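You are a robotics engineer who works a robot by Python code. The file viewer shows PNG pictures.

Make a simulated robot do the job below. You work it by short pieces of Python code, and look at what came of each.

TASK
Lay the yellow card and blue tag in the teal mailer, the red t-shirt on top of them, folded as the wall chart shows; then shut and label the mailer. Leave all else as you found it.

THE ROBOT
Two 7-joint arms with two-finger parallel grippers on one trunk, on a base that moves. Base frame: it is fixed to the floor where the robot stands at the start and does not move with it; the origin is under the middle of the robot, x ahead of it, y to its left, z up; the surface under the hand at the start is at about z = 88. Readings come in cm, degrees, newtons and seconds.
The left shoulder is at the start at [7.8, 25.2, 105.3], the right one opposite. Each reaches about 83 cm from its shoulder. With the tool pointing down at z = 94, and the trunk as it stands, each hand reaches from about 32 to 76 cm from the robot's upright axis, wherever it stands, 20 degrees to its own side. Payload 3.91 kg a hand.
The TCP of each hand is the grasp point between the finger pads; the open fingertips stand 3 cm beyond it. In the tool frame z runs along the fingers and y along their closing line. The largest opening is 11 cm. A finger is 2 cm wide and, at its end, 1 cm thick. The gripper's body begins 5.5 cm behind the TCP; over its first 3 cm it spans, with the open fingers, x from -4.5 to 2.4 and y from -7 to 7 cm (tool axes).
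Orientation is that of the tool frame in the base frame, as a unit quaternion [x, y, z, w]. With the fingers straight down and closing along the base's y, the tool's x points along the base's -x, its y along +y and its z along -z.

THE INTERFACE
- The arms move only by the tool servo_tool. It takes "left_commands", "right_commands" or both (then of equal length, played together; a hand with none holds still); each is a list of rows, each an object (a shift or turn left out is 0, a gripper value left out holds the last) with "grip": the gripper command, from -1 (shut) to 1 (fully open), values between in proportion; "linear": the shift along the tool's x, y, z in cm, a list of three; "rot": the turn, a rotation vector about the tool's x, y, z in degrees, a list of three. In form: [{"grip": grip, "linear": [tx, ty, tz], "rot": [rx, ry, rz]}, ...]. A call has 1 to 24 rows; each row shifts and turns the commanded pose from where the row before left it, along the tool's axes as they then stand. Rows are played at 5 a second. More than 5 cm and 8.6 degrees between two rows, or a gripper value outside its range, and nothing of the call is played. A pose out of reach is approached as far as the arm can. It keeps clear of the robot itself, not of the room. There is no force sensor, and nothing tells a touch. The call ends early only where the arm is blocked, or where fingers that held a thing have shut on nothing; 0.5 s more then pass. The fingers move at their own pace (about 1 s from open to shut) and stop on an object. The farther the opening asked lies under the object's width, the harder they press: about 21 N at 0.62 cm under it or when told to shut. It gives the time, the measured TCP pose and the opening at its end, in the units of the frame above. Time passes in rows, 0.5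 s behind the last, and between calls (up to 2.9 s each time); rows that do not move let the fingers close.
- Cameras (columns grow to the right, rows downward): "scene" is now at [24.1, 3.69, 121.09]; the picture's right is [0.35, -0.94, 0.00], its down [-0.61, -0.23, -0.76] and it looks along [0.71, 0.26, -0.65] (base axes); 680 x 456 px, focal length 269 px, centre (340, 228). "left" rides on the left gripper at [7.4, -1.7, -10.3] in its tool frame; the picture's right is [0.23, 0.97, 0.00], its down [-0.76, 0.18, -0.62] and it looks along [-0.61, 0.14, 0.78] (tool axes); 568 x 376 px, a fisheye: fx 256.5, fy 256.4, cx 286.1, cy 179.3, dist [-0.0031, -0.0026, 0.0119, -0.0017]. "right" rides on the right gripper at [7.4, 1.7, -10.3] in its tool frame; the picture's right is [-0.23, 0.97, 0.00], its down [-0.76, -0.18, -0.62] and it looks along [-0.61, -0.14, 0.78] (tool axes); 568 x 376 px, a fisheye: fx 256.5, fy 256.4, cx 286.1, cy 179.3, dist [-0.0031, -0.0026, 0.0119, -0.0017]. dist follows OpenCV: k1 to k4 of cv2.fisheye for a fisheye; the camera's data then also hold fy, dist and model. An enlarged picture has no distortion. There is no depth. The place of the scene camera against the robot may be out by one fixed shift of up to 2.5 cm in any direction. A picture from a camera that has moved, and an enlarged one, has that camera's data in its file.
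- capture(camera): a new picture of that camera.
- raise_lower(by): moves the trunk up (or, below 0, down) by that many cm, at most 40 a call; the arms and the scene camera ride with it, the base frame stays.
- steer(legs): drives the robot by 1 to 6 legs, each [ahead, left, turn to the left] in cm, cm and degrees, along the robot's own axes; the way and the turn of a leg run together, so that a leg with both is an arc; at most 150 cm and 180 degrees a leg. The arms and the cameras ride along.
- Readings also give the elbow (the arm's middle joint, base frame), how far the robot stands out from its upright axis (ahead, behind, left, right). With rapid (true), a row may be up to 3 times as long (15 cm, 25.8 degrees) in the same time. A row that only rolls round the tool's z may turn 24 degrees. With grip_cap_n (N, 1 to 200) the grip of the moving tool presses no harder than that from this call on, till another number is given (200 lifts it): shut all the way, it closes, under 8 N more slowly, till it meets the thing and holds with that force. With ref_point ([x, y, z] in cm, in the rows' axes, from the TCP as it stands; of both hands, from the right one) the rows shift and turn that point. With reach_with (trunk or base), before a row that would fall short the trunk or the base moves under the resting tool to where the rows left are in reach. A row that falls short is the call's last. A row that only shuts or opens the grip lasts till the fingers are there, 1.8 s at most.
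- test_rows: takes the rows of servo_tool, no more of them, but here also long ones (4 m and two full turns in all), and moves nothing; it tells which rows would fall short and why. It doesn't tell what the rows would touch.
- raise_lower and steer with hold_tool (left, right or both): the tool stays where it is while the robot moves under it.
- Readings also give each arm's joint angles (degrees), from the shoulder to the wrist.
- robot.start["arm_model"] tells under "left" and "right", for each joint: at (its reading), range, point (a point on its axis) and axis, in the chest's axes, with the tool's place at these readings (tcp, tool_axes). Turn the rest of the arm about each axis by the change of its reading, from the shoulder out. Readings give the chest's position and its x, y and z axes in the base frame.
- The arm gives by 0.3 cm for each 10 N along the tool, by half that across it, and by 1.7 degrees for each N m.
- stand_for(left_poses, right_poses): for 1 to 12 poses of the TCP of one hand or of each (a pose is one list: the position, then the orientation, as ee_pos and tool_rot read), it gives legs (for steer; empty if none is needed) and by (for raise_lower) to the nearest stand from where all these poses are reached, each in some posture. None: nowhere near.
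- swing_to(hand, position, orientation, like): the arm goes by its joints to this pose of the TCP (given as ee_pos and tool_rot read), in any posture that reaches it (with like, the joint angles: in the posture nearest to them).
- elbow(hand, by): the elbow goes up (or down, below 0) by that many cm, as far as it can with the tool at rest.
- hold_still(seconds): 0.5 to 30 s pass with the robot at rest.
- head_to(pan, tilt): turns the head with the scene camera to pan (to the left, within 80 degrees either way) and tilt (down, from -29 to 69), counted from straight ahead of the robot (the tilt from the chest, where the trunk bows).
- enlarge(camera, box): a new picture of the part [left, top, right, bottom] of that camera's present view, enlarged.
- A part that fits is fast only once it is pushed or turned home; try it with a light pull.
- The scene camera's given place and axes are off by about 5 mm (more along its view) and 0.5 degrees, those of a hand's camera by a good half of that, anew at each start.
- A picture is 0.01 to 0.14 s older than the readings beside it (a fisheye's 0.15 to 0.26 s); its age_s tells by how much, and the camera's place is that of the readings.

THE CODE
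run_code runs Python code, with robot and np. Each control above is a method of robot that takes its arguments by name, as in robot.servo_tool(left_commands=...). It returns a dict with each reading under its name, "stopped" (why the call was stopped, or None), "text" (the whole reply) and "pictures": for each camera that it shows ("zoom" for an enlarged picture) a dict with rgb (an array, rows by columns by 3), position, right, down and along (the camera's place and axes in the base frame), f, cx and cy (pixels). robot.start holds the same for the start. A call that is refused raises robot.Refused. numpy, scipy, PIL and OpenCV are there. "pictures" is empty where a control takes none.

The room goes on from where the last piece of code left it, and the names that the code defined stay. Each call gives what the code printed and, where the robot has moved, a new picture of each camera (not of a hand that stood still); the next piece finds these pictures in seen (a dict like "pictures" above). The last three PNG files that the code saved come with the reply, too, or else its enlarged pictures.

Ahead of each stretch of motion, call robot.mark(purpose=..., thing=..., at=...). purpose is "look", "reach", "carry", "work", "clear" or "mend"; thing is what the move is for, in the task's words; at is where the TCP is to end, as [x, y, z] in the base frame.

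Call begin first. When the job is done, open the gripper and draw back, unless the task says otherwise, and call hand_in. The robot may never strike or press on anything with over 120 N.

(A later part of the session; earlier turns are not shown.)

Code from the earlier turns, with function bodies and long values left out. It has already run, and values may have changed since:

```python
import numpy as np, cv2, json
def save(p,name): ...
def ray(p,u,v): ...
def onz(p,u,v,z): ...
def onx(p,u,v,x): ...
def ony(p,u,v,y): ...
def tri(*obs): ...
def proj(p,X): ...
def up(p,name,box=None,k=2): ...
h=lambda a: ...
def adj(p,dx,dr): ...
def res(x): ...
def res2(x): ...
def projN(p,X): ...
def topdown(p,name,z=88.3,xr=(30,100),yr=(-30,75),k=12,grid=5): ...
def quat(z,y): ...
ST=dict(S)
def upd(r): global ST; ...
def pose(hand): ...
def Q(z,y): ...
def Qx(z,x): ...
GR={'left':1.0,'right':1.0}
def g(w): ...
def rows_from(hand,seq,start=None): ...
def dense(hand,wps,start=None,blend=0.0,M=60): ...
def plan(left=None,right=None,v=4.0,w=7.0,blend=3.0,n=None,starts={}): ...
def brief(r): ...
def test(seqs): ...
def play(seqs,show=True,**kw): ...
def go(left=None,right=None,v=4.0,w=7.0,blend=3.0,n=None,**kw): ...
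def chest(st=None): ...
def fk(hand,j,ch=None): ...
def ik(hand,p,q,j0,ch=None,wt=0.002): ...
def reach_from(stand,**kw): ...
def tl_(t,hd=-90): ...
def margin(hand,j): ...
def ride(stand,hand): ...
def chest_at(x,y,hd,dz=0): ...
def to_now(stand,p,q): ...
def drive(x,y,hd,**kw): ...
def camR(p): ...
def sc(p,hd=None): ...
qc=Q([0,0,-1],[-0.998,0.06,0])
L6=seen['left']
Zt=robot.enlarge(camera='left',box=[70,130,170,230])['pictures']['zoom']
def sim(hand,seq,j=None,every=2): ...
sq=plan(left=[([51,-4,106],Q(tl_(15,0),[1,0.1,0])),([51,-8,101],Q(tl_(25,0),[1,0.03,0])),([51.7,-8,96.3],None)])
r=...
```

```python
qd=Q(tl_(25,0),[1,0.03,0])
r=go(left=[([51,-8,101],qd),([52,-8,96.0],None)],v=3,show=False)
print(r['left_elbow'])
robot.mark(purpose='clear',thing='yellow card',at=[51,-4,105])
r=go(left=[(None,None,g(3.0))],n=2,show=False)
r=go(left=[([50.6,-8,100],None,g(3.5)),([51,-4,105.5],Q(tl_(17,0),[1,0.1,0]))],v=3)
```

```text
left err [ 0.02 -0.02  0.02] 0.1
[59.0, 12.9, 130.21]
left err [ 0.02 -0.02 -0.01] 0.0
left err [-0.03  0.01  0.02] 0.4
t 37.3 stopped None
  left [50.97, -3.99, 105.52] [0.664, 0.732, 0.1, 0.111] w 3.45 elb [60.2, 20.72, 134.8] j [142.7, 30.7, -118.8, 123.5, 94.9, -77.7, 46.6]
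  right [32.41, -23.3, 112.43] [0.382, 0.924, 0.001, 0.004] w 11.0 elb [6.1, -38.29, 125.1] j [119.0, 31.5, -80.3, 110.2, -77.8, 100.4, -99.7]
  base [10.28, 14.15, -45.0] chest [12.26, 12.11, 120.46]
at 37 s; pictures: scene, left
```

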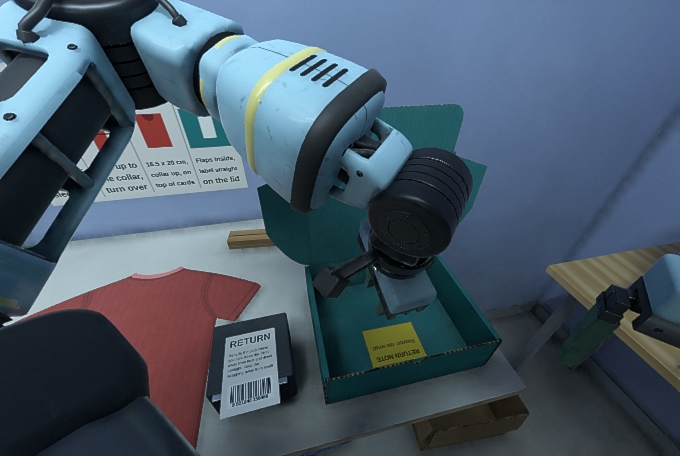

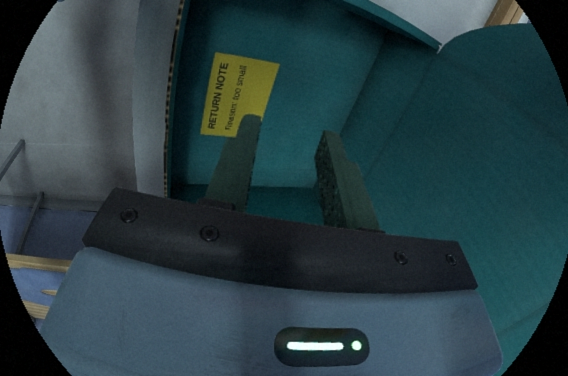

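```python
robot.mark(purpose='reach',thing='blue tag',at=[85,6.7,98])
sq=plan(left=[([53,12,107],Q([0,0,-1],[0.8,0.6,0])),([66,26,107],Q([0,0,-1],[0,1,0])),([80,22,107],Q([0,0,-1],[-0.8,0.6,0]))])
test(sq)
r=play(sq)
```

```text
TEST 22 rows: every row is in reach
left err [-0.11  0.17 -0.16] 0.7
t 42.1 stopped None
  left [79.89, 22.17, 106.84] [-0.452, 0.892, 0.0, -0.002] w 3.45 elb [60.01, 45.6, 123.21] j [141.8, 79.3, -116.8, 90.6, 95.8, -94.5, 108.8]
  right [32.41, -23.27, 112.47] [0.382, 0.924, 0.001, 0.004] w 11.0 elb [6.3, -38.4, 124.6] j [118.3, 31.3, -79.0, 110.2, -78.2, 101.4, -99.4]
  base [10.28, 14.15, -45.0] chest [12.31, 12.11, 120.35]
at 42 s; pictures: scene, left
```

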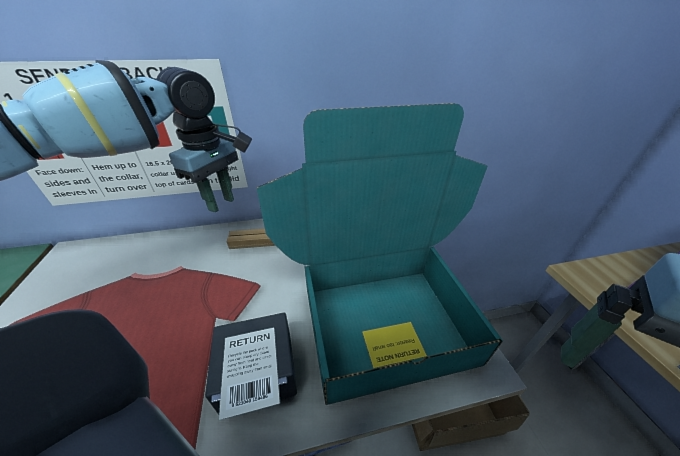

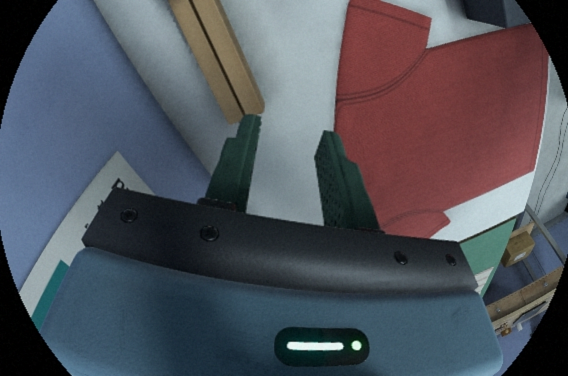

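```python
sq=plan(left=[([84.5,13,105.5],Q([0,0,-1],[-0.99,0.15,0])),([84.9,6.7,104],qc)])
sim('left',sq['left'])
r=play(sq)
L7=robot.capture(camera='left')['pictures']['left']
Z=robot.enlarge(camera='left',box=[220,0,380,160])['pictures']['zoom']
```

```text
[ 80.  21. 107.] [ 141.   77. -117.   89.   97.  -93.  112.] 0.0 elb [ 61.  45. 124.] wr [ 80.  21. 126.]
[ 83.  17. 106.] [ 137.   68. -117.   80.  100.  -89.  124.] 0.0 elb [ 62.  40. 125.] wr [ 83.  17. 125.]
[ 84.  12. 105.] [ 132.   59. -117.   70.  103.  -86.  135.] 0.0 elb [ 64.  35. 126.] wr [ 84.  12. 124.]
[ 85.   7. 104.] [ 127.   51. -116.   62.  106.  -84.  140.] 0.0 elb [ 64.  30. 125.] wr [ 85.   7. 123.]
left err [-0.07 -0.11  0.02] 0.5
t 44.0 stopped None
  left [84.83, 6.59, 104.02] [-0.683, 0.731, 0.002, 0.0] w 3.45 elb [64.4, 29.42, 125.4] j [126.9, 50.2, -115.9, 62.0, 105.5, -84.5, 139.6]
  right [32.43, -23.26, 112.45] [0.382, 0.924, 0.0, 0.004] w 11.0 elb [6.3, -38.4, 124.6] j [118.1, 31.3, -79.1, 110.2, -78.3, 101.3, -99.4]
  base [10.28, 14.16, -45.0] chest [12.26, 12.15, 120.45]
at 44 s; pictures: scene, left, 140_zoom.png
```

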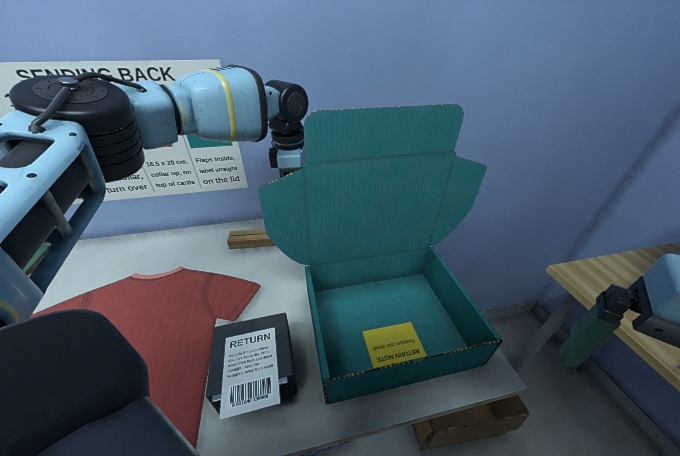

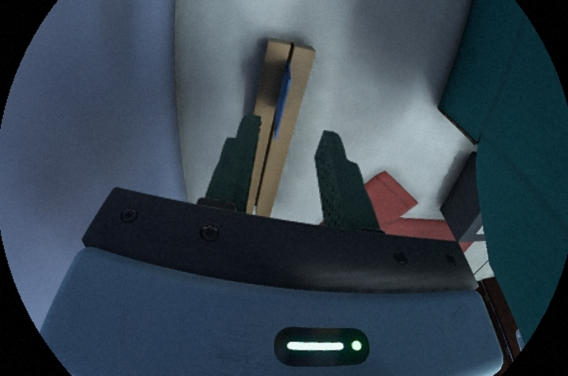

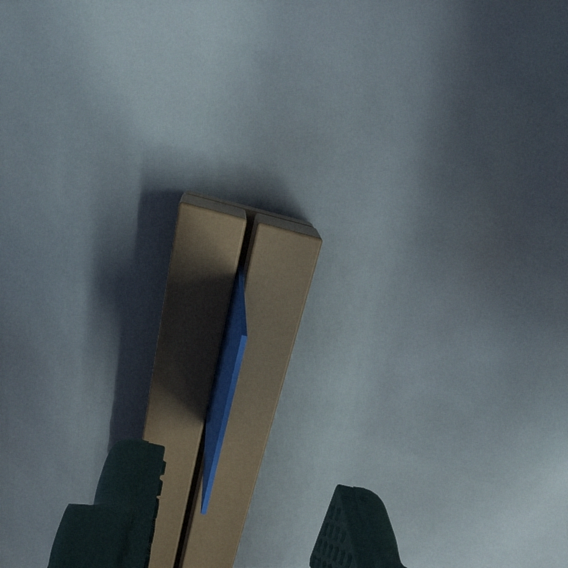

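```python
print('slot',onz(Z,251,217,91.1),onz(Z,179,566,91.1),'tag bottom',onz(Z,241,272,91.1))
print(tri((Z,244,336),(Zt,173,351)),tri((Z,241,272),(Zt,290,239)),tri((Z,321,239),(Zt,237,187)))
for z in(96,96.5,97,97.5):print(z,onz(Z,244,336,z),onz(Z,204,513,z))
```

```text
slot [85.06  2.5  91.1 ] [85.78 15.11 91.1 ] tag bottom [85.1  4.  91.1]
(array([84.8 ,  4.06, 96.45]), [0.33, 0.33]) (array([84.8 ,  3.98, 90.  ]), [0.36, 0.36]) (array([82.52,  2.69, 90.02]), [0.31, 0.31])
96 [85.01  4.43 96.  ] [85.33  9.7  96.  ]
96.5 [85.04  4.28 96.5 ] [85.35  9.41 96.5 ]
97 [85.07  4.14 97.  ] [85.38  9.12 97.  ]
97.5 [85.1   3.99 97.5 ] [85.4   8.83 97.5 ]
at 44 s; pictures: none, as the robot has not moved
```

```python
r=go(left=[([85.2,6.6,97.8],qc,g(2.5))],v=3,show=False)
r=upd(robot.servo_tool(left_commands=[{'grip':-1}],grip_cap_n=12));GR['left']=-1;print(r['left_grip_width'])
robot.mark(purpose='carry',thing='blue tag',at=[59.4,-8,96.4])
r=go(left=[([85.2,6.6,103.5],qc),([83,20,107.5],Q([0,0,-1],[-0.9,0.4,0])),([66,26.5,108],Q([0,0,-1],[0,1,0])),([54,14,108],Q([0,0,-1],[0.7,0.7,0])),([53,5,108],Q(tl_(6,0),[1,0.5,0]))],blend=2)
```

```text
left err [0.03 0.06 0.07] 0.4
0.09
left err [-0.04 -0.07 -0.04] 0.5
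t 52.1 stopped None
  left [52.96, 4.93, 107.96] [0.522, 0.851, 0.031, 0.045] w 0.05 elb [63.09, 32.99, 129.41] j [139.1, 54.7, -108.1, 132.0, 101.1, -87.1, 56.1]
  right [32.42, -23.27, 112.45] [0.382, 0.924, 0.0, 0.004] w 11.0 elb [6.3, -38.38, 124.58] j [118.2, 31.3, -79.0, 110.2, -78.3, 101.4, -99.4]
  base [10.28, 14.16, -45.0] chest [12.29, 12.14, 120.37]
at 52 s; pictures: scene, left
```

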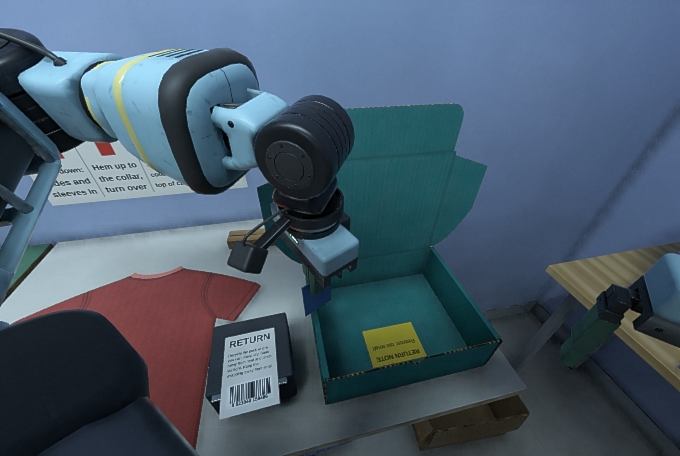

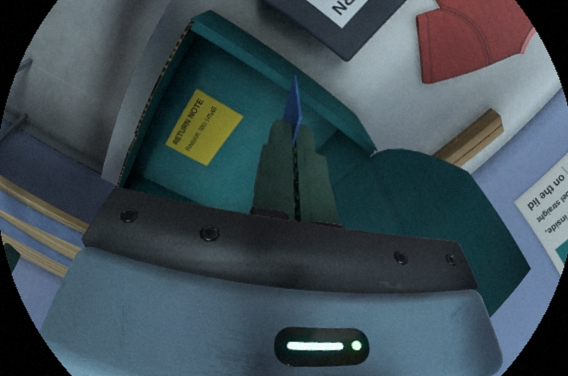

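```python
L8=seen['left'];p8=sc(seen['scene'])
print('yellow',[onz(L8,*uv,88.6).round(1) for uv in[(198,89),(243,116),(208,167),(165,144)]])
print('tag bottom',tri((L8,295,73),(p8,306,316)))
def segd(a,b,X):
    t=np.clip((X-a)@(b-a)/((b-a)@(b-a)),0,1);return np.linalg.norm(X-(a+t[:,None]*(b-a)),axis=1).min()
LID=np.array([[66.5,y,z] for y in np.arange(-22,4.6,1) for z in np.arange(97,126.6,1)]+[[66,y,z] for y in np.arange(4.5,12.1,1.5) for z in np.arange(102,116.5,1)])
for j0 in (ST['left_joint angles'],[155.8,48.1,-128.6,134.2,104.9,-72.8,55.2]):
  j=np.array(j0)
  for p,q,_ in plan(left=[([54,-4,107],Q(tl_(20,0),[1,0.1,0])),([57,-7,102],Q(tl_(32,0),[1,0.03,0])),([59,-7,96.2],None)])['left']:
    j,e=ik('left',p,q,j,wt=0.01);pts=fk('left',j)[2];print(p.round(0),pts[3].round(0),pts[5].round(0),round(segd(pts[3],pts[5],LID),1))
  print()
```

```text
yellow [array([48. , -3. , 88.6]), array([54.8, -3. , 88.6]), array([ 55.2, -13. ,  88.6]), array([ 48. , -12.9,  88.6])]
tag bottom (array([53.36,  6.85, 98.37]), [0.34, 0.34])
[ 53.   4. 108.] [ 63.  31. 130.] [ 50.   4. 127.] 14.5
[ 53.   1. 108.] [ 63.  28. 130.] [ 49.   1. 126.] 14.0
[ 54.  -1. 107.] [ 63.  25. 131.] [ 48.  -1. 126.] 13.5
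[ 54.  -4. 107.] [ 62.  23. 131.] [ 48.  -4. 124.] 12.9
[ 55.  -5. 105.] [ 62.  20. 131.] [ 47.  -5. 122.] 12.1
[ 57.  -7. 102.] [ 62.  18. 129.] [ 47.  -7. 118.] 11.3
[58. -7. 98.] [ 62.  17. 127.] [ 48.  -7. 114.] 10.5
[59. -7. 96.] [ 62.  17. 126.] [ 49.  -7. 112.] 9.9

[ 53.   4. 108.] [ 60.  31. 136.] [ 50.   4. 127.] 15.2
[ 53.   1. 108.] [ 60.  28. 137.] [ 49.   1. 126.] 15.1
[ 54.  -1. 107.] [ 59.  25. 137.] [ 48.  -1. 126.] 15.1
[ 54.  -4. 107.] [ 59.  22. 138.] [ 48.  -4. 124.] 15.0
[ 55.  -5. 105.] [ 58.  19. 137.] [ 47.  -5. 122.] 14.4
[ 57.  -7. 102.] [ 58.  16. 136.] [ 47.  -7. 118.] 13.3
[58. -7. 98.] [ 59.  15. 133.] [ 48.  -7. 114.] 11.9
[59. -7. 96.] [ 59.  14. 132.] [ 49.  -7. 112.] 11.3
at 52 s; pictures: none, as the robot has not moved
```

```python
Z=robot.enlarge(camera='left',box=[250,60,340,150])['pictures']['zoom']
Z2=sc(robot.enlarge(camera='scene',box=[280,270,350,330])['pictures']['zoom'])
pp,qq=pose('left')
for d in(8,8.7,9.5):print(d,proj(Z,pp+qq.apply([2.5,0,d])),proj(Z,pp+qq.apply([-2.5,0,d])),proj(Z2,pp+qq.apply([2.5,0,d])),proj(Z2,pp+qq.apply([-2.5,0,d])))
print(proj(Z2,pp+qq.apply([1,-0.5,3])),proj(Z2,pp+qq.apply([-1,-0.5,3])))
```

```text
8 [268.22 116.3 ] [184.06 473.74] [238.25 346.64] [438.27 219.22]
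8.7 [266.94 100.35] [185.16 450.79] [240.34 363.48] [438.08 236.58]
9.5 [265.57  83.26] [186.34 425.98] [242.68 382.25] [437.87 255.96]
[304.14 191.68] [391.57 138.6 ]
at 52 s; pictures: 147_zoom.png, 148_zoom.png
```

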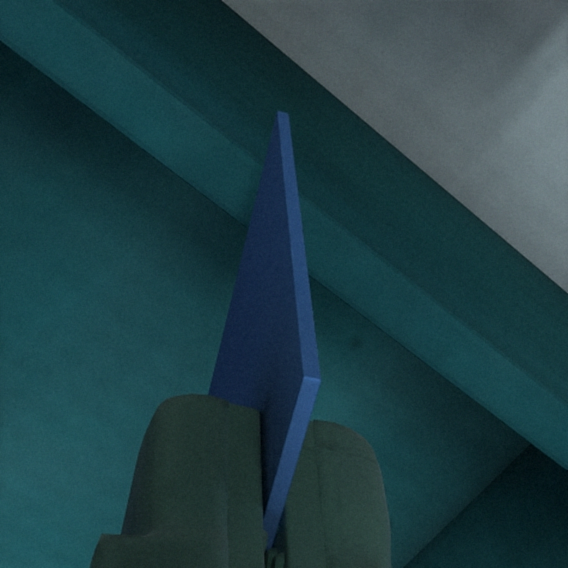

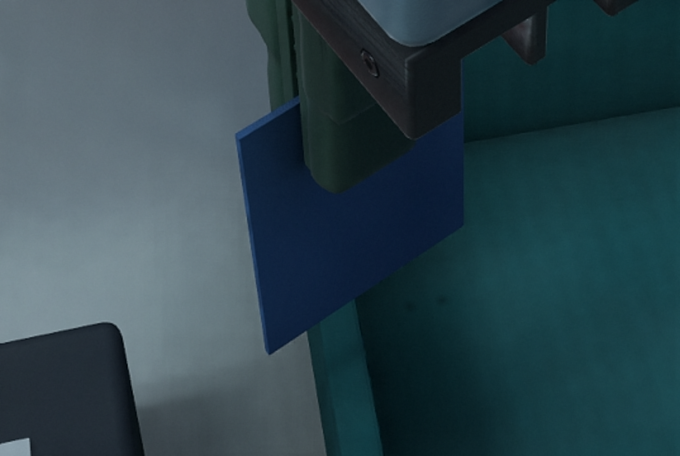

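```python
qd=Q(tl_(32,0),[1,0.03,0])
r=go(left=[([54,-4,107],Q(tl_(20,0),[1,0.1,0])),([57,-7.3,102],qd),([59,-7.5,96.0],None)],show=False);print(r['left_elbow'])
robot.mark(purpose='clear',thing='blue tag',at=[52,8,107])
r=go(left=[(None,None,g(3.0))],n=2,show=False)
r=go(left=[([57,-7.5,100.5],None,g(3.5)),([53,-3,106],Q(tl_(18,0),[1,0.2,0])),([52,8,107],Q(tl_(4,0),[1,0.8,0]))],v=3.5)
```

```text
left err [-0.02 -0.02 -0.02] 0.3
[62.09, 16.81, 125.78]
left err [-0.1   0.01 -0.01] 0.0
left err [ 0.06 -0.05 -0.05] 0.4
t 57.4 stopped None
  left [52.06, 7.95, 106.95] [0.434, 0.9, 0.013, 0.033] w 3.45 elb [62.9, 36.31, 127.71] j [138.3, 61.1, -107.7, 137.6, 100.8, -87.0, 67.6]
  right [32.42, -23.31, 112.43] [0.382, 0.924, 0.001, 0.004] w 11.0 elb [6.19, -38.39, 124.9] j [119.0, 31.4, -79.9, 110.2, -77.9, 100.7, -99.5]
  base [10.28, 14.15, -45.0] chest [12.29, 12.11, 120.37]
at 57 s; pictures: scene, left
```

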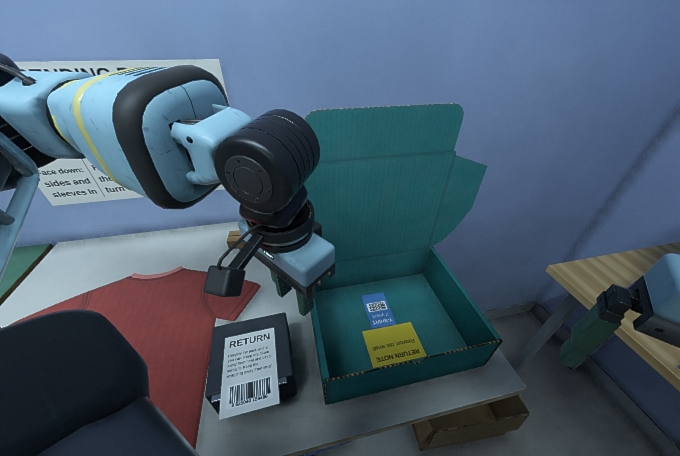

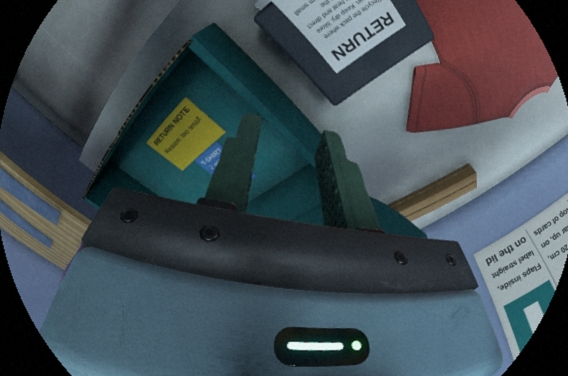

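```python
O=np.array([39.42,39.02]);ang=np.radians(2.4)
def SH(v,u,z): return np.array([O[0]+v*np.cos(ang)-u*np.sin(ang),O[1]+v*np.sin(ang)+u*np.cos(ang),z])
qdn=Q([0,0,-1],[-np.sin(ang),np.cos(ang),0])
def segseg(a,b,c,d):
    t=np.linspace(0,1,15)[:,None];return segd(c,d,a+t*(b-a))
pairs=[((29,-21,91.2),(2,-13.5,91.2)),((29,-8,103),(2,-8,97)),((29,4.5,92),(2,-3,92)),((29,21,91.2),(2,13.5,91.2)),((29,8,103),(2,8,97)),((29,-4.5,92),(2,3,92))]
for stand in [(10,30,0),(10,33,-10),(8,33,-15),(12,33,-5),(10,38,-10),(8,38,-20)]:
    ch=chest_at(*stand);print(stand)
    jl=[125,40,-100,90,95,-80,70];jr=[118,31,-80,110,-78,100,-100]
    for B,A in pairs:
        jl,el=ik('left',SH(*B),qdn,jl,ch);jr,er=ik('right',SH(*A),qdn,jr,ch)
        pl=fk('left',jl,ch)[2];pr=fk('right',jr,ch)[2]
        print('  L',jl.round(0),round(el,1),'d',np.linalg.norm(pl[5]-pl[1]).round(0),'R',jr.round(0),round(er,1),'d',np.linalg.norm(pr[5]-pr[1]).round(0),'elbR',pr[3].round(0),'sep',round(min(segseg(pl[3],pl[5],pr[3],pr[5]),segseg(pl[1],pl[3],pr[3],pr[5]))),'lid',round(segd(pr[3],pr[5],LID)),reach_from(stand,left=[(SH(*B),qdn)],right=[(SH(*A),qdn)])[0])
```

```text
(10, 30, 0)
  L [100. -23. -90.  20.  83. -79.  46.] 1.3 d 64.0 R [  97.   22.  -96.  124. -106.   88.  -80.] 0.0 d 36.0 elbR [ 46.  -5. 112.] sep 12 lid 21 [[7.5, -7.5, 0.0], [0.0, 0.0, -15.0]]
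  L [111.   5. -86.  59.  89. -93.  56.] 0.0 d 59.0 R [102.  12. -90. 119. -98.  92. -76.] 0.0 d 38.0 elbR [ 48.   1. 115.] sep 21 lid 19 [[7.5, -7.5, 0.0]]
  L [101.  24. -91.  73.  84. -84.  52.] 0.0 d 55.0 R [  98.    3.  -95.  109. -103.   89.  -76.] 0.0 d 42.0 elbR [ 47.   6. 112.] sep 25 lid 19 [[7.5, 0.0, 0.0]]
  L [100.  43. -90.  77.  85. -81.  36.] 0.0 d 54.0 R [  90.  -23.  -90.   76. -110.   91.  -84.] 0.8 d 54.0 elbR [ 42.  21. 110.] sep 20 lid 25 [[7.5, 7.5, 0.0]]
  L [111.  29. -87.  77.  90. -93.  50.] 0.0 d 54.0 R [  95.  -16.  -85.   89. -105.   99.  -80.] 0.0 d 50.0 elbR [ 45.  17. 112.] sep 19 lid 22 [[7.5, 7.5, 0.0]]
  L [102.  10. -91.  62.  84. -84.  55.] 0.0 d 58.0 R [  91.   -7.  -89.   98. -108.   95.  -79.] 0.0 d 47.0 elbR [ 46.  12. 109.] sep 16 lid 20 [[7.5, 0.0, 0.0]]
(10, 33, -10)
  L [ 103.  -13. -102.   28.   96.  -80.   54.] 0.0 d 64.0 R [  98.   17.  -97.  119. -105.   87.  -90.] 0.0 d 38.0 elbR [ 41.  -5. 113.] sep 16 lid 25 [[7.5, -7.5, 0.0]]
  L [117.  17. -99.  71.  99. -86.  66.] 0.0 d 56.0 R [103.   7. -91. 115. -97.  91. -85.] 0.0 d 40.0 elbR [ 43.   0. 116.] sep 24 lid 23 [[7.5, 0.0, 0.0]]
  L [ 109.   35. -104.   85.   91.  -75.   61.] 0.0 d 51.0 R [  98.   -1.  -96.  106. -103.   88.  -84.] 0.0 d 43.0 elbR [ 43.   5. 113.] sep 27 lid 23 []
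  L [ 110.   57. -106.   90.   90.  -74.   46.] 0.0 d 50.0 R [  87.  -23.  -90.   81. -113.   90.  -89.] 2.4 d 52.0 elbR [ 40.  18. 108.] sep 23 lid 27 [[0.0, 7.5, 0.0]]
  L [ 120.   42. -101.   89.   98.  -86.   59.] 0.0 d 50.0 R [  93.  -21.  -85.   87. -106.  100.  -87.] 0.0 d 50.0 elbR [ 41.  17. 111.] sep 20 lid 25 [[0.0, 7.5, 0.0]]
  L [ 109.   22. -104.   74.   93.  -76.   65.] 0.0 d 55.0 R [  89.  -11.  -89.   96. -110.   97.  -87.] 0.0 d 47.0 elbR [ 42.  11. 108.] sep 19 lid 25 []
(8, 33, -15)
  L [ 104.   -5. -102.   34.   96.  -79.   56.] 0.0 d 63.0 R [ 100.   11.  -97.  111. -103.   85.  -97.] 0.0 d 41.0 elbR [ 37.  -5. 113.] sep 17 lid 26 [[15.0, 0.0, 0.0]]
  L [118.  24. -99.  73.  99. -86.  66.] 0.0 d 55.0 R [104.   2. -91. 107. -96.  90. -93.] 0.0 d 43.0 elbR [ 39.   0. 116.] sep 24 lid 26 [[7.5, 0.0, 0.0]]
  L [ 110.   42. -105.   85.   91.  -75.   61.] 0.0 d 51.0 R [  99.   -6.  -96.   98. -101.   87.  -92.] 0.0 d 46.0 elbR [ 39.   5. 113.] sep 27 lid 27 []
  L [ 110.   63. -106.   90.   90.  -74.   45.] 0.0 d 50.0 R [  86.  -23.  -90.   81. -114.   85.  -94.] 4.3 d 53.0 elbR [ 36.  16. 108.] sep 24 lid 30 [[0.0, 15.0, 0.0]]
  L [ 121.   48. -102.   90.   97.  -86.   58.] 0.0 d 50.0 R [101. -23. -90.  83. -99.  90. -92.] 0.8 d 52.0 elbR [ 38.  15. 115.] sep 20 lid 28 [[0.0, 7.5, 0.0]]
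  L [ 109.   28. -104.   76.   92.  -76.   65.] 0.0 d 54.0 R [  98.  -16.  -95.   88. -102.   88.  -92.] 0.0 d 50.0 elbR [ 39.  11. 113.] sep 19 lid 27 [[7.5, 7.5, 0.0]]
(12, 33, -5)
  L [ 102.  -22. -101.   21.   95.  -80.   51.] 0.0 d 64.0 R [  97.   22.  -97.  126. -107.   88.  -82.] 0.0 d 34.0 elbR [ 45.  -5. 112.] sep 14 lid 22 [[7.5, -15.0, 0.0]]
  L [117.  11. -98.  70.  99. -87.  65.] 0.0 d 56.0 R [102.  12. -90. 122. -98.  93. -77.] 0.0 d 36.0 elbR [ 47.   1. 115.] sep 24 lid 19 [[7.5, 0.0, 0.0]]
  L [ 109.   29. -104.   84.   91.  -76.   62.] 0.0 d 52.0 R [  97.    3.  -95.  113. -104.   89.  -77.] 0.0 d 40.0 elbR [ 47.   6. 112.] sep 27 lid 19 []
  L [ 110.   51. -106.   90.   90.  -74.   46.] 0.0 d 50.0 R [  87.  -23.  -90.   82. -112.   94.  -84.] 0.7 d 52.0 elbR [ 43.  21. 108.] sep 21 lid 25 [[0.0, 7.5, 0.0]]
  L [ 120.   36. -101.   88.   98.  -85.   59.] 0.0 d 50.0 R [  92.  -16.  -84.   95. -107.  102.  -79.] 0.0 d 48.0 elbR [ 45.  17. 110.] sep 20 lid 21 [[0.0, 7.5, 0.0]]
  L [ 108.   16. -103.   73.   93.  -76.   65.] 0.0 d 55.0 R [  88.   -7.  -89.  103. -111.   99.  -80.] 0.0 d 45.0 elbR [ 45.  12. 107.] sep 19 lid 21 [[7.5, 0.0, 0.0]]
(10, 38, -10)
  L [100. -23. -91.  14.  85. -78.  50.] 1.6 d 64.0 R [  98.   26.  -96.  124. -105.   86.  -94.] 0.0 d 36.0 elbR [ 38.  -5. 113.] sep 14 lid 26 [[7.5, -7.5, 0.0], [0.0, 0.0, -15.0]]
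  L [111.   9. -88.  62.  90. -93.  66.] 0.0 d 58.0 R [103.  16. -91. 121. -97.  91. -88.] 0.0 d 37.0 elbR [ 41.   0. 116.] sep 24 lid 25 [[7.5, 0.0, 0.0]]
  L [102.  29. -92.  80.  84. -83.  64.] 0.0 d 53.0 R [  98.    8.  -96.  113. -103.   88.  -86.] 0.0 d 40.0 elbR [ 42.   5. 113.] sep 27 lid 24 []
  L [101.  52. -93.  90.  84. -80.  51.] 0.0 d 49.0 R [  96.  -21.  -96.   85. -103.   88.  -86.] 0.0 d 51.0 elbR [ 41.  22. 112.] sep 22 lid 26 [[0.0, 7.5, 0.0]]
  L [112.  35. -89.  86.  91. -92.  63.] 0.0 d 51.0 R [101. -12. -90.  98. -98.  93. -83.] 0.0 d 47.0 elbR [ 43.  16. 115.] sep 22 lid 23 []
  L [102.  14. -93.  67.  85. -83.  66.] 0.0 d 57.0 R [  97.   -3.  -95.  105. -103.   89.  -84.] 0.0 d 44.0 elbR [ 43.  11. 112.] sep 20 lid 23 [[7.5, 0.0, 0.0]]
(8, 38, -20)
  L [ 103.   -9. -101.   24.   96.  -80.   55.] 0.0 d 64.0 R [ 100.   14.  -97.  111. -102.   85. -105.] 0.0 d 41.0 elbR [ 32.  -4. 114.] sep 16 lid 27 [[15.0, 0.0, 0.0]]
  L [118.  24. -99.  72.  98. -87.  70.] 0.0 d 55.0 R [ 105.    6.  -92.  108.  -96.   90. -100.] 0.0 d 42.0 elbR [ 35.   1. 116.] sep 25 lid 28 [[7.5, 0.0, 0.0]]
  L [ 110.   43. -104.   88.   90.  -75.   67.] 0.0 d 50.0 R [ 100.   -3.  -96.  101. -101.   86.  -97.] 0.0 d 45.0 elbR [ 36.   6. 114.] sep 27 lid 28 []
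  L [ 110.   66. -106.   96.   88.  -74.   53.] 0.0 d 47.0 R [  86.  -23.  -90.   83. -114.   90.  -98.] 2.8 d 52.0 elbR [ 34.  18. 108.] sep 23 lid 32 [[0.0, 7.5, 0.0]]
  L [ 120.   50. -101.   93.   97.  -87.   65.] 0.0 d 49.0 R [  93.  -22.  -84.   86. -107.  101.  -97.] 0.0 d 51.0 elbR [ 36.  17. 111.] sep 21 lid 31 [[0.0, 7.5, 0.0]]
  L [ 108.   29. -103.   76.   92.  -76.   70.] 0.0 d 54.0 R [  89.  -12.  -89.   93. -110.   97.  -98.] 0.0 d 48.0 elbR [ 35.  12. 108.] sep 21 lid 30 []
at 57 s; pictures: scene
```

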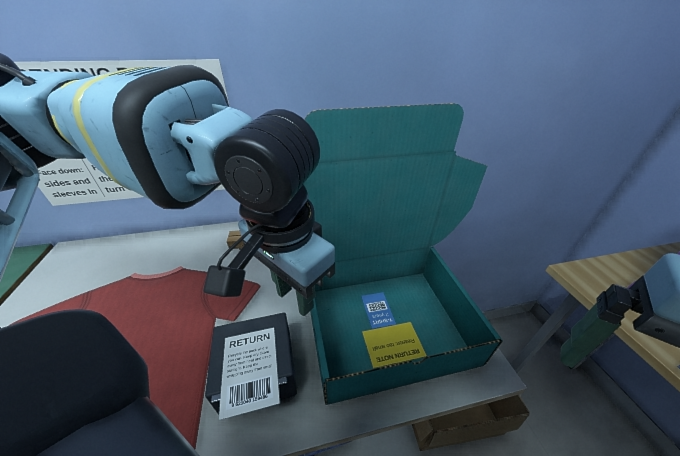

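```python
robot.mark(purpose='reach',thing='red t-shirt',at=[52,43,107])
r=drive(12,30,-18)
r=upd(robot.head_to(pan=25,tilt=50))
P9=robot.capture(camera='scene')['pictures']['scene'];L9=robot.capture(camera='left')['pictures']['left'];R9=robot.capture(camera='right')['pictures']['right']
topdown(sc(P9),'a.png',z=88.5,xr=(32,88),yr=(5,72),k=16);topdown(L9,'b.png',z=88.5,xr=(32,88),yr=(5,72),k=16)
```

```text
t 59.6 stopped None
  left [51.77, 43.28, 106.93] [0.211, 0.977, 0.021, 0.029] w 3.45 elb [48.61, 73.41, 127.7] j [138.2, 61.0, -107.7, 137.5, 100.8, -87.0, 67.6]
  right [48.55, 6.51, 112.47] [0.154, 0.988, 0.002, 0.004] w 11.0 elb [32.1, -18.88, 124.9] j [119.0, 31.4, -79.9, 110.2, -77.9, 100.7, -99.5]
  base [11.95, 29.67, -18.2] chest [14.5, 28.84, 120.38]
at 61 s; pictures: scene, right, left, a.png, b.png
```

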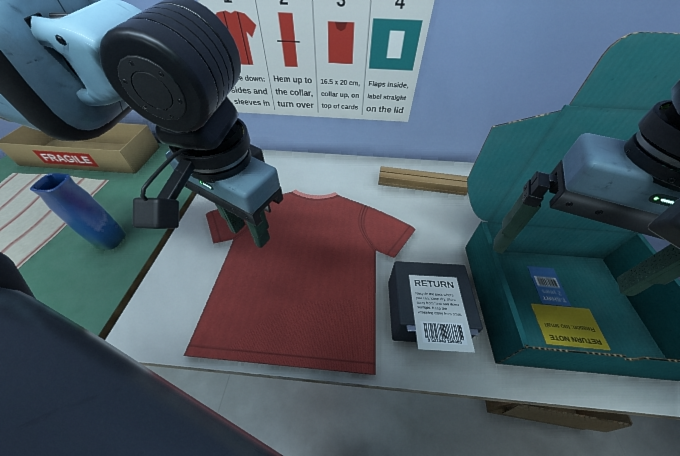

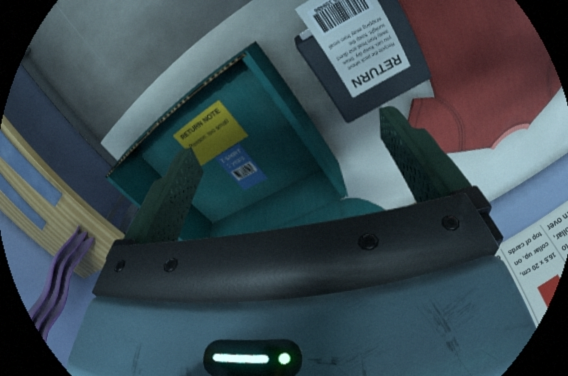

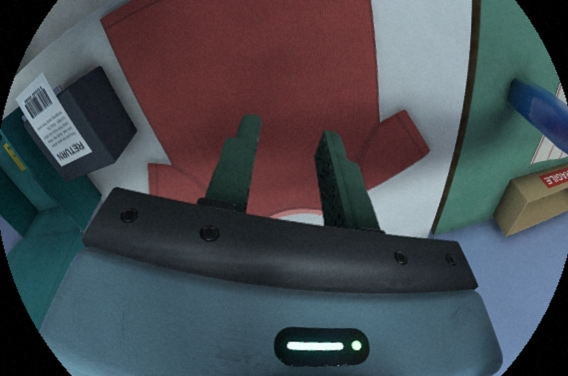

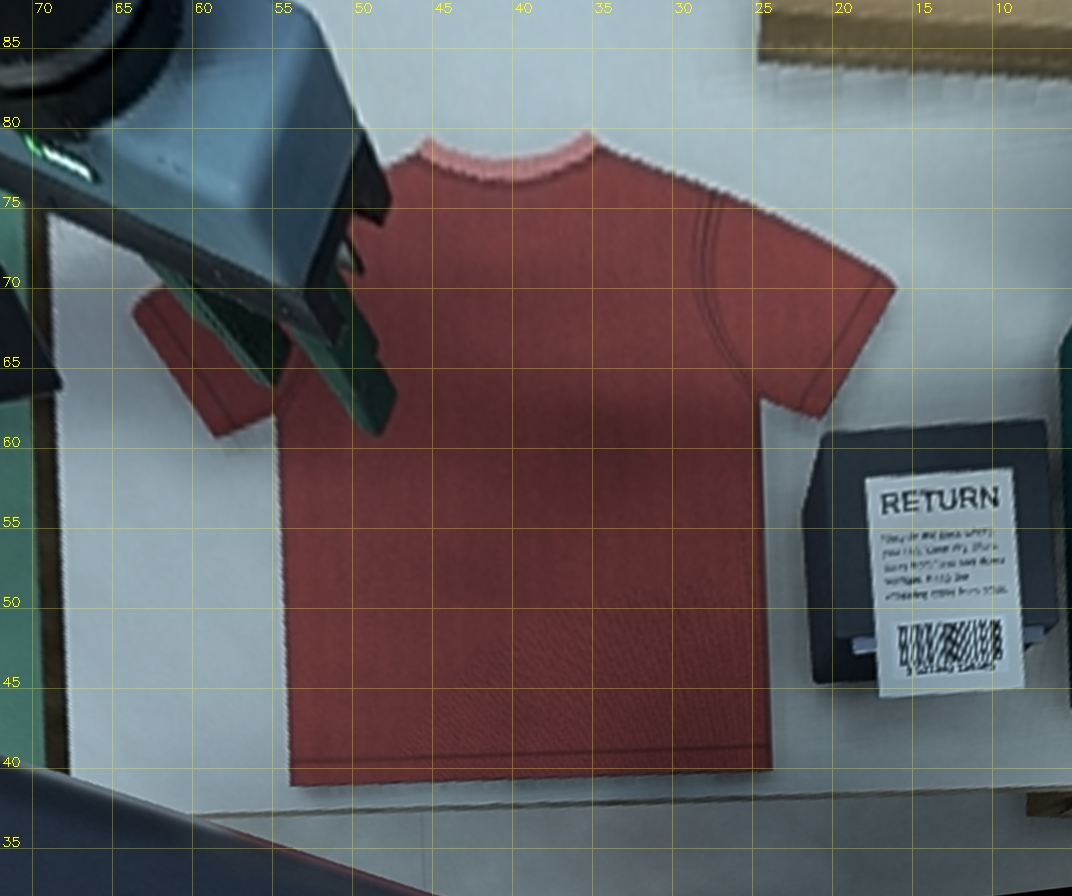

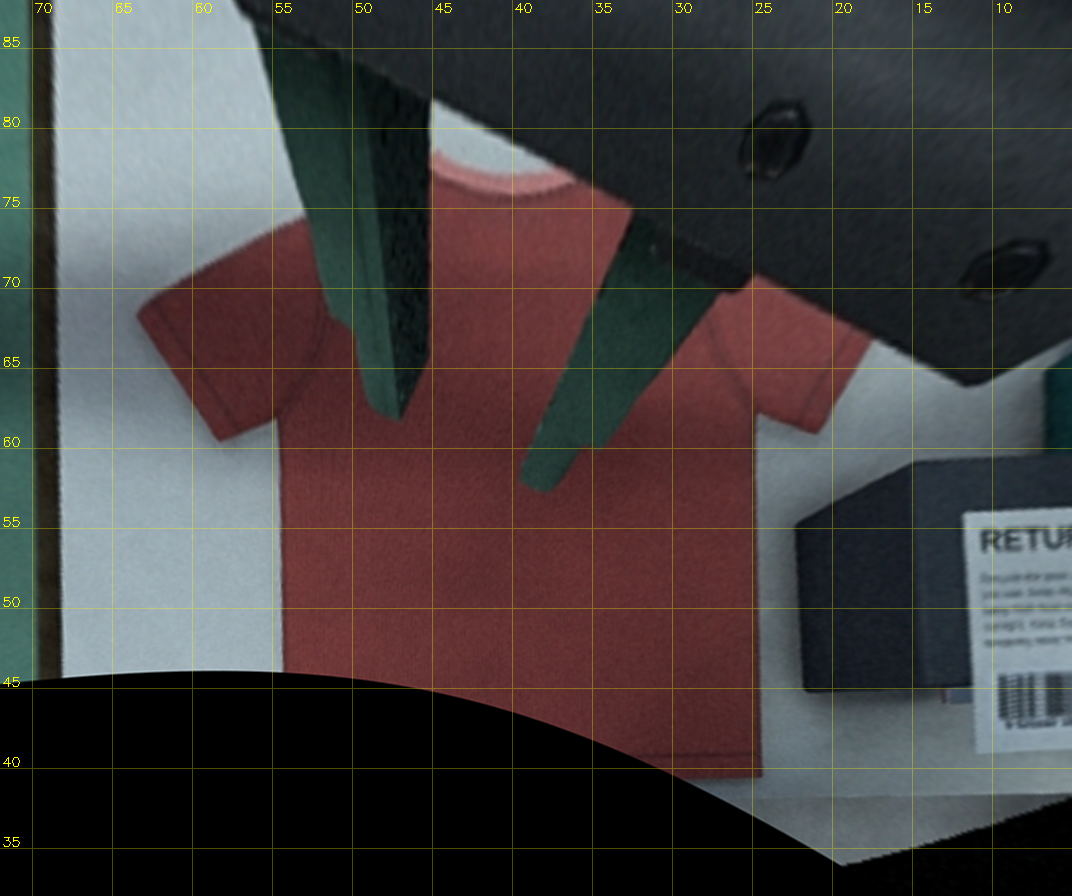

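```python
p9=sc(P9)
print('wing outer',onx(p9,490,127,65.8),onx(p9,469,183,66.0),onx(p9,472,208,66.3))
O=np.array([39.3,38.95]);ang=np.radians(2.0)
qdn=Q([0,0,-1],[-np.sin(ang),np.cos(ang),0])
robot.mark(purpose='reach',thing='red t-shirt, right side and sleeve',at=[float(a) for a in SH(2,-13,91.2)])
sq=plan(left=[(SH(26,-10,102),qdn,g(3.4)),(SH(28.4,-19.3,96),qdn,g(3.4))],right=[(SH(2,-15,104),qdn,g(4)),(SH(2,-13,96),qdn,g(3.2))])
sim('left',sq['left'],every=3);sim('right',sq['right'],every=3);test(sq)
test(plan(left=[(SH(28.4,-19.3,91),qdn),(SH(28.4,-8,100),qdn),(SH(28.4,1,92),qdn)],right=[(SH(2,-13,91),qdn),(SH(2,-8,95),qdn),(SH(2,-4,92),qdn)]))
```

```text
wing outer [ 65.8   12.21 115.44] [ 66.    11.31 105.61] [66.3   8.62 99.87]
[ 53.  42. 106.] [ 137.   58. -108.  134.  100.  -86.   69.] 0.0 elb [ 50.  72. 128.] wr [ 52.  41. 125.]
[ 61.  34. 104.] [ 129.   42. -109.  111.  100.  -80.   77.] 0.0 elb [ 54.  64. 127.] wr [ 61.  34. 123.]
[67. 26. 99.] [ 121.   26. -109.   87.  101.  -77.   78.] 0.0 elb [ 57.  54. 125.] wr [ 67.  26. 118.]
[68. 21. 96.] [ 116.   16. -109.   74.  101.  -75.   76.] 0.0 elb [ 57.  48. 122.] wr [ 68.  21. 115.]
[ 48.   8. 112.] [118.  30. -80. 112. -78. 100. -98.] 0.0 elb [ 33. -18. 125.] wr [ 48.   8. 131.]
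[ 44.  18. 107.] [115.  16. -84. 117. -82.  95. -92.] 0.0 elb [ 38. -12. 123.] wr [ 44.  18. 126.]
[ 42.  25. 100.] [110.   5. -91. 116. -91.  90. -89.] 0.0 elb [ 40.  -6. 119.] wr [ 42.  25. 119.]
[42. 26. 96.] [106.   3. -95. 114. -96.  87. -89.] 0.0 elb [ 41.  -5. 117.] wr [ 42.  26. 115.]
TEST 9 rows: every row is in reach
TEST 16 rows: every row is in reach
at 61 s; pictures: scene
```

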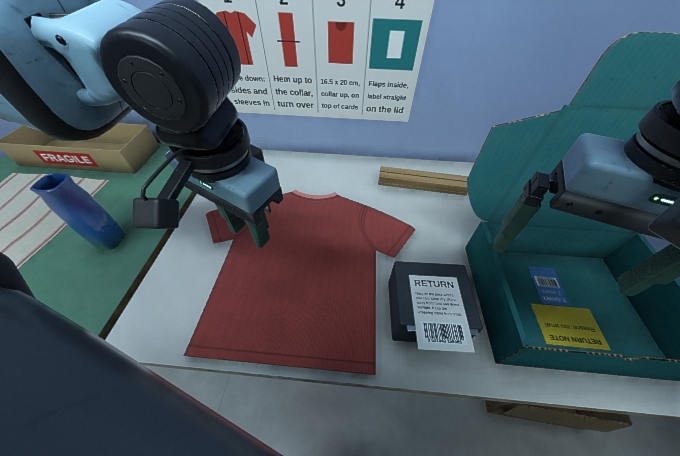

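```python
r=play(sq)
La=robot.capture(camera='left')['pictures']['left'];Ra=robot.capture(camera='right')['pictures']['right']
ZLa=robot.enlarge(camera='left',box=[170,0,390,220])['pictures']['zoom'];ZRa=robot.enlarge(camera='right',box=[170,0,390,220])['pictures']['zoom']
```

```text
left err [ 0.    0.01 -0.04] 0.2
right err [-0.01  0.   -0.04] 0.1
t 63.0 stopped None
  left [68.36, 20.66, 95.96] [-0.019, 1.0, 0.001, -0.001] w 3.45 elb [57.2, 48.5, 122.09] j [116.0, 16.3, -108.5, 74.2, 100.5, -75.8, 75.7]
  right [41.74, 26.03, 95.96] [-0.018, 1.0, 0.0, 0.0] w 3.33 elb [40.7, -4.7, 116.91] j [105.9, 2.9, -95.0, 114.0, -96.0, 86.9, -88.6]
  base [11.94, 29.69, -18.2] chest [14.53, 28.78, 120.31]
at 63 s; pictures: scene, right, left, 202_zoom.png, 203_zoom.png
```

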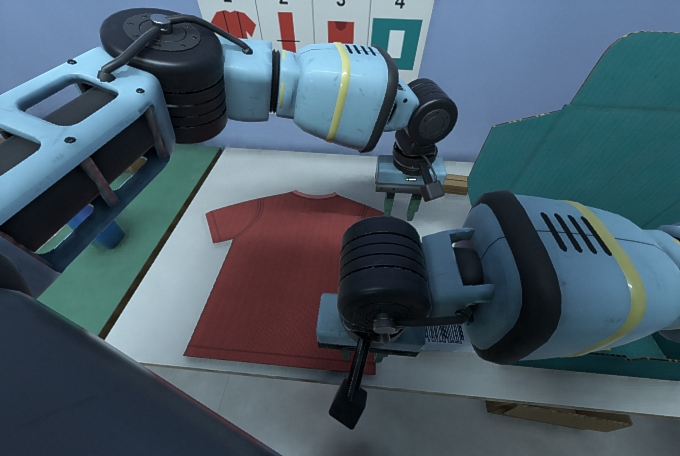

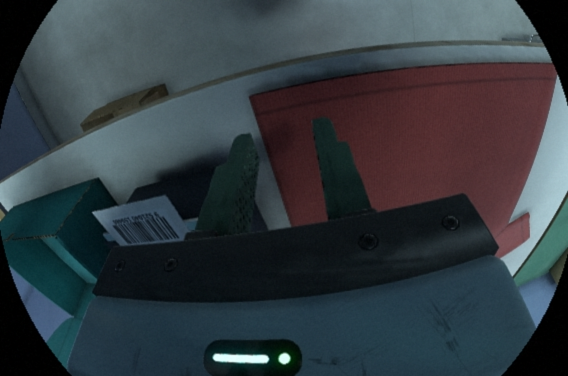

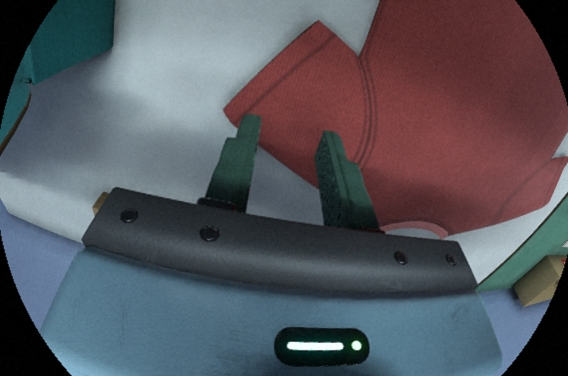

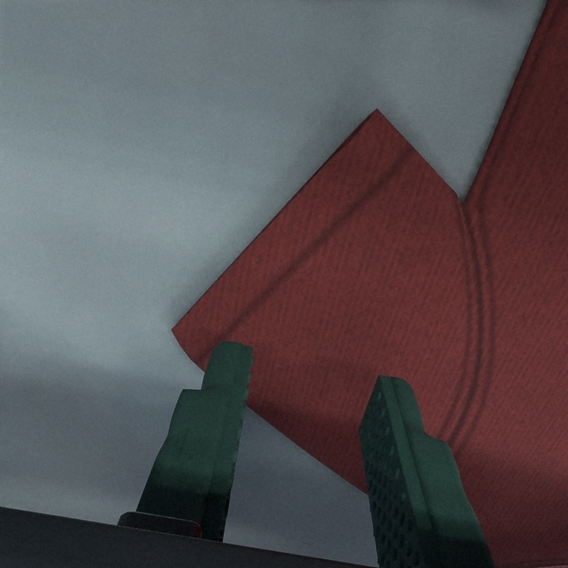

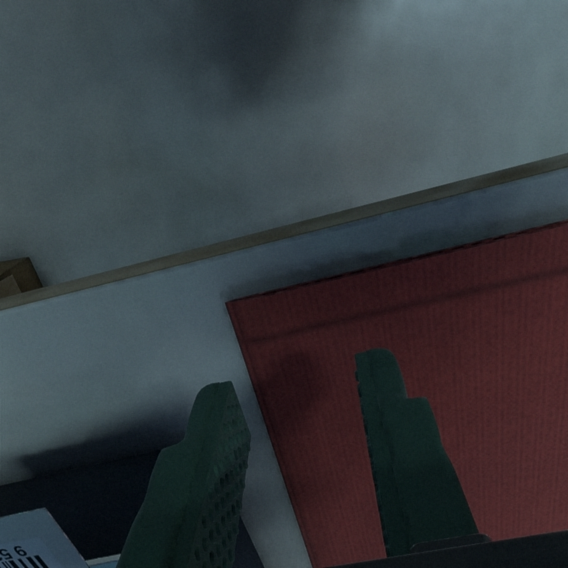

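```python
def uv_(P): 
    d=np.array(P[:2])-O;return np.array([d@[np.cos(ang),np.sin(ang)],d@[-np.sin(ang),np.cos(ang)]]).round(2)
for z in(88.0,88.3,88.6,88.9):
    a=onz(ZRa,226,303,z);b=onz(Ra,556,63,z)
    c=onz(ZLa,171,330,z);d=onz(ZLa,377,109,z);e=onz(ZLa,464,203,z);f=onz(La,389,230,z);gq=onz(La,446,238,z)
    print(z,'R',uv_(a),uv_(b),np.linalg.norm(a-b).round(2),'L',uv_(c),uv_(d),uv_(e),np.linalg.norm(c-d).round(2))
print('scene',[uv_(onz(p9,*x,88.5)) for x in[(375,374),(184,356),(415,228),(394,257),(376,250)]])
print(tri((ZRa,226,303),(p9,375,374)),tri((ZLa,171,330),(p9,415,228)),tri((ZLa,377,109),(p9,394,257)))
print(tri((ZLa,377,109),(L9,148,163)),tri((ZLa,377,109),(L8,422,83)),tri((ZLa,377,109),(L6,237,18)),tri((ZLa,171,330),(L6,187,79)))
```

```text
88.0 R [  0.47 -15.44] [ 0.39 15.3 ] 30.74 L [ 29.77 -24.12] [ 21.54 -18.69] [ 23.26 -15.15] 9.85
88.3 R [  0.38 -15.37] [ 0.3  14.86] 30.24 L [ 29.63 -24.07] [ 21.53 -18.73] [ 23.23 -15.25] 9.69
88.6 R [  0.28 -15.3 ] [ 0.2  14.42] 29.73 L [ 29.49 -24.02] [ 21.53 -18.77] [ 23.19 -15.34] 9.53
88.9 R [  0.18 -15.23] [ 0.11 13.98] 29.22 L [ 29.35 -23.97] [ 21.52 -18.81] [ 23.16 -15.44] 9.37
scene [array([  0.07, -15.19]), array([-0.  , 14.75]), array([ 30.2 , -24.07]), array([ 21.93, -19.04]), array([ 23.34, -15.38])]
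(array([39.57, 23.98, 90.15]), [0.05, 0.05]) (array([68.98, 16.27, 89.97]), [0.09, 0.09]) (array([61.45, 20.83, 89.14]), [0.04, 0.04])
(array([61.3 , 20.88, 88.22]), [0.21, 0.21]) (array([61.52, 16.86, 99.49]), [2.64, 2.64]) (array([61.3 , 21.15, 86.75]), [0.2, 0.2]) (array([69.43, 16.11, 88.32]), [0.32, 0.32])
at 63 s; pictures: none, as the robot has not moved
```

```python
CMD={}
def cgo(left=None,right=None,v=4.0,w=7.0,blend=3.0,n=None,**kw):
    """like go, but planned from the last commanded pose"""
    sq=plan(left,right,v,w,blend,n,starts={k:CMD[k] for k in CMD})
    return cplay(sq,**kw)
def cplay(sq,show=False,**kw):
    rows={k:rows_from(k,s,CMD.get(k)) for k,s in sq.items()}
    N=len(next(iter(rows.values())));nch=int(np.ceil(N/24));sz=int(np.ceil(N/nch))
    for i in range(0,N,sz):
        r=upd(robot.servo_tool(**{k+'_commands':x[i:i+sz] for k,x in rows.items()},**kw))
        if r['stopped']:print('STOPPED',r['text']);CMD.clear();return r
    o=''
    for k,s in sq.items():
        CMD[k]=(np.array(s[-1][0],float),s[-1][1])
        if s[-1][2] is not None:GR[k]=s[-1][2]
        p,q=pose(k);o+=f" {k} at {p} err {(p-s[-1][0]).round(2)} {round(np.degrees((q.inv()*s[-1][1]).magnitude()),1)} w {r[k+'_grip_width']} |"
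    print(o)
    if show:brief(r)
    return r
r=cgo(left=[(SH(28.3,-19.6,91.5),qdn)],right=[(SH(2.3,-13.25,91.6),qdn)],v=2)
r=cgo(left=[(SH(28.3,-19.6,91.15),qdn)],right=[(SH(2.3,-13.25,91.25),qdn)],n=1)
r=cgo(left=[(SH(28.3,-19.6,90.85),qdn)],right=[(SH(2.3,-13.25,90.95),qdn)],n=1)
ZL=robot.enlarge(camera='left',box=[200,60,380,240])['pictures']['zoom'];ZR=robot.enlarge(camera='right',box=[190,60,370,240])['pictures']['zoom']
```

```text
left at [68.31 20.33 91.44] err [ 0.04 -0.02 -0.06] 0.2 w 3.45 | right at [42.01 25.77 91.61] err [-0.05 -0.02  0.01] 0.1 w 3.04 |
 left at [68.3  20.37 91.13] err [ 0.03  0.02 -0.02] 0.2 w 3.45 | right at [42.06 25.8  91.45] err [-0.    0.01  0.2 ] 0.1 w 3.04 |
 left at [68.28 20.36 91.01] err [0.01 0.01 0.16] 0.1 w 3.47 | right at [42.06 25.79 91.4 ] err [-0.    0.    0.45] 0.4 w 3.23 |
at 66 s; pictures: scene, right, left, 208_zoom.png, 209_zoom.png
```

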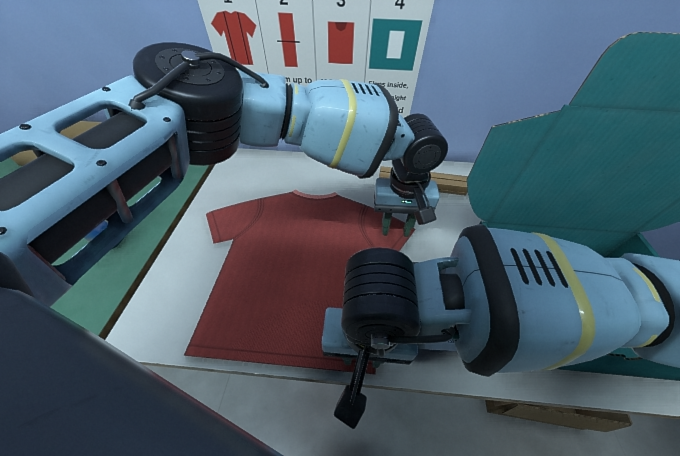

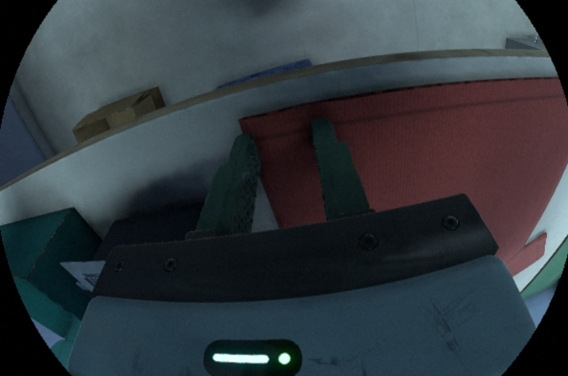

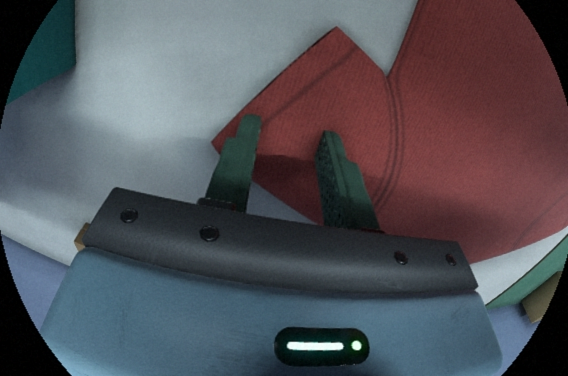

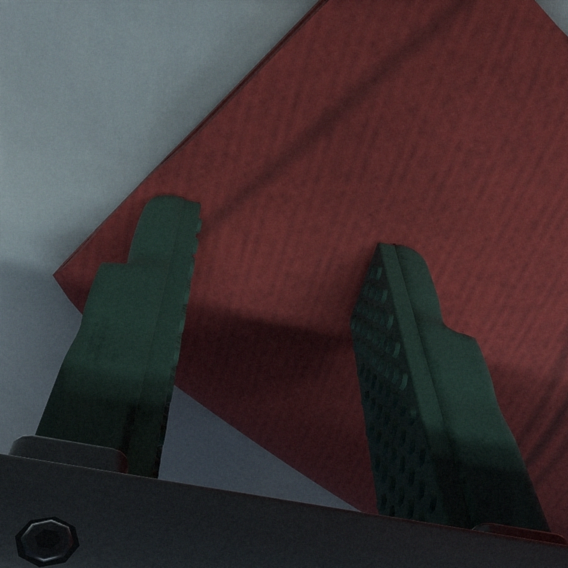

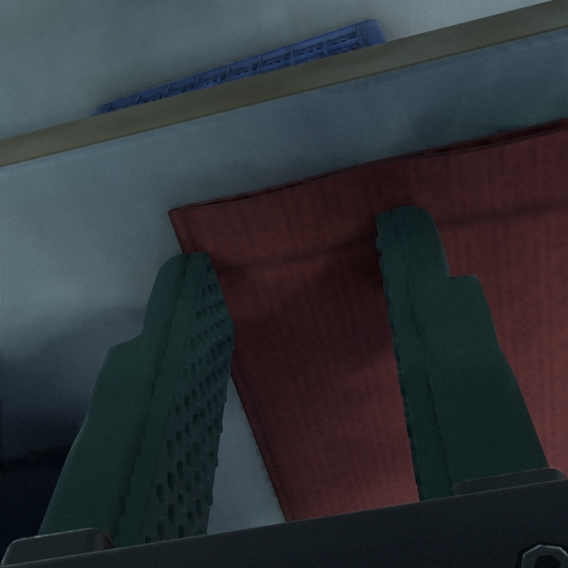

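```python
zl,zr=90.85,91.28
ws=[3.3,2.9,2.5,2.1,1.7,1.3,0.0,0.0,0.0]
sq={'left':[],'right':[]}
for i,w_ in enumerate(ws):
    we=max(w_,0.6)
    sq['left'].append((SH(28.3,-19.6+(3.4-we)/2,zl),qdn,g(w_) if i else GR['left']))
    sq['right'].append((SH(2.3,-13.25+(3.3-we)/2,zr),qdn,g(w_) if i else GR['right']))
r=cplay(sq,grip_cap_n=25)
ZL=robot.enlarge(camera='left',box=[180,20,400,240])['pictures']['zoom'];ZR=robot.enlarge(camera='right',box=[170,20,390,240])['pictures']['zoom']
```

```text
left at [68.23 21.69 91.03] err [ 0.01 -0.06  0.18] 0.4 w 0.39 | right at [42.   27.11 91.45] err [-0.01 -0.03  0.17] 0.2 w 0.41 |
at 69 s; pictures: scene, right, left, 212_zoom.png, 213_zoom.png
```

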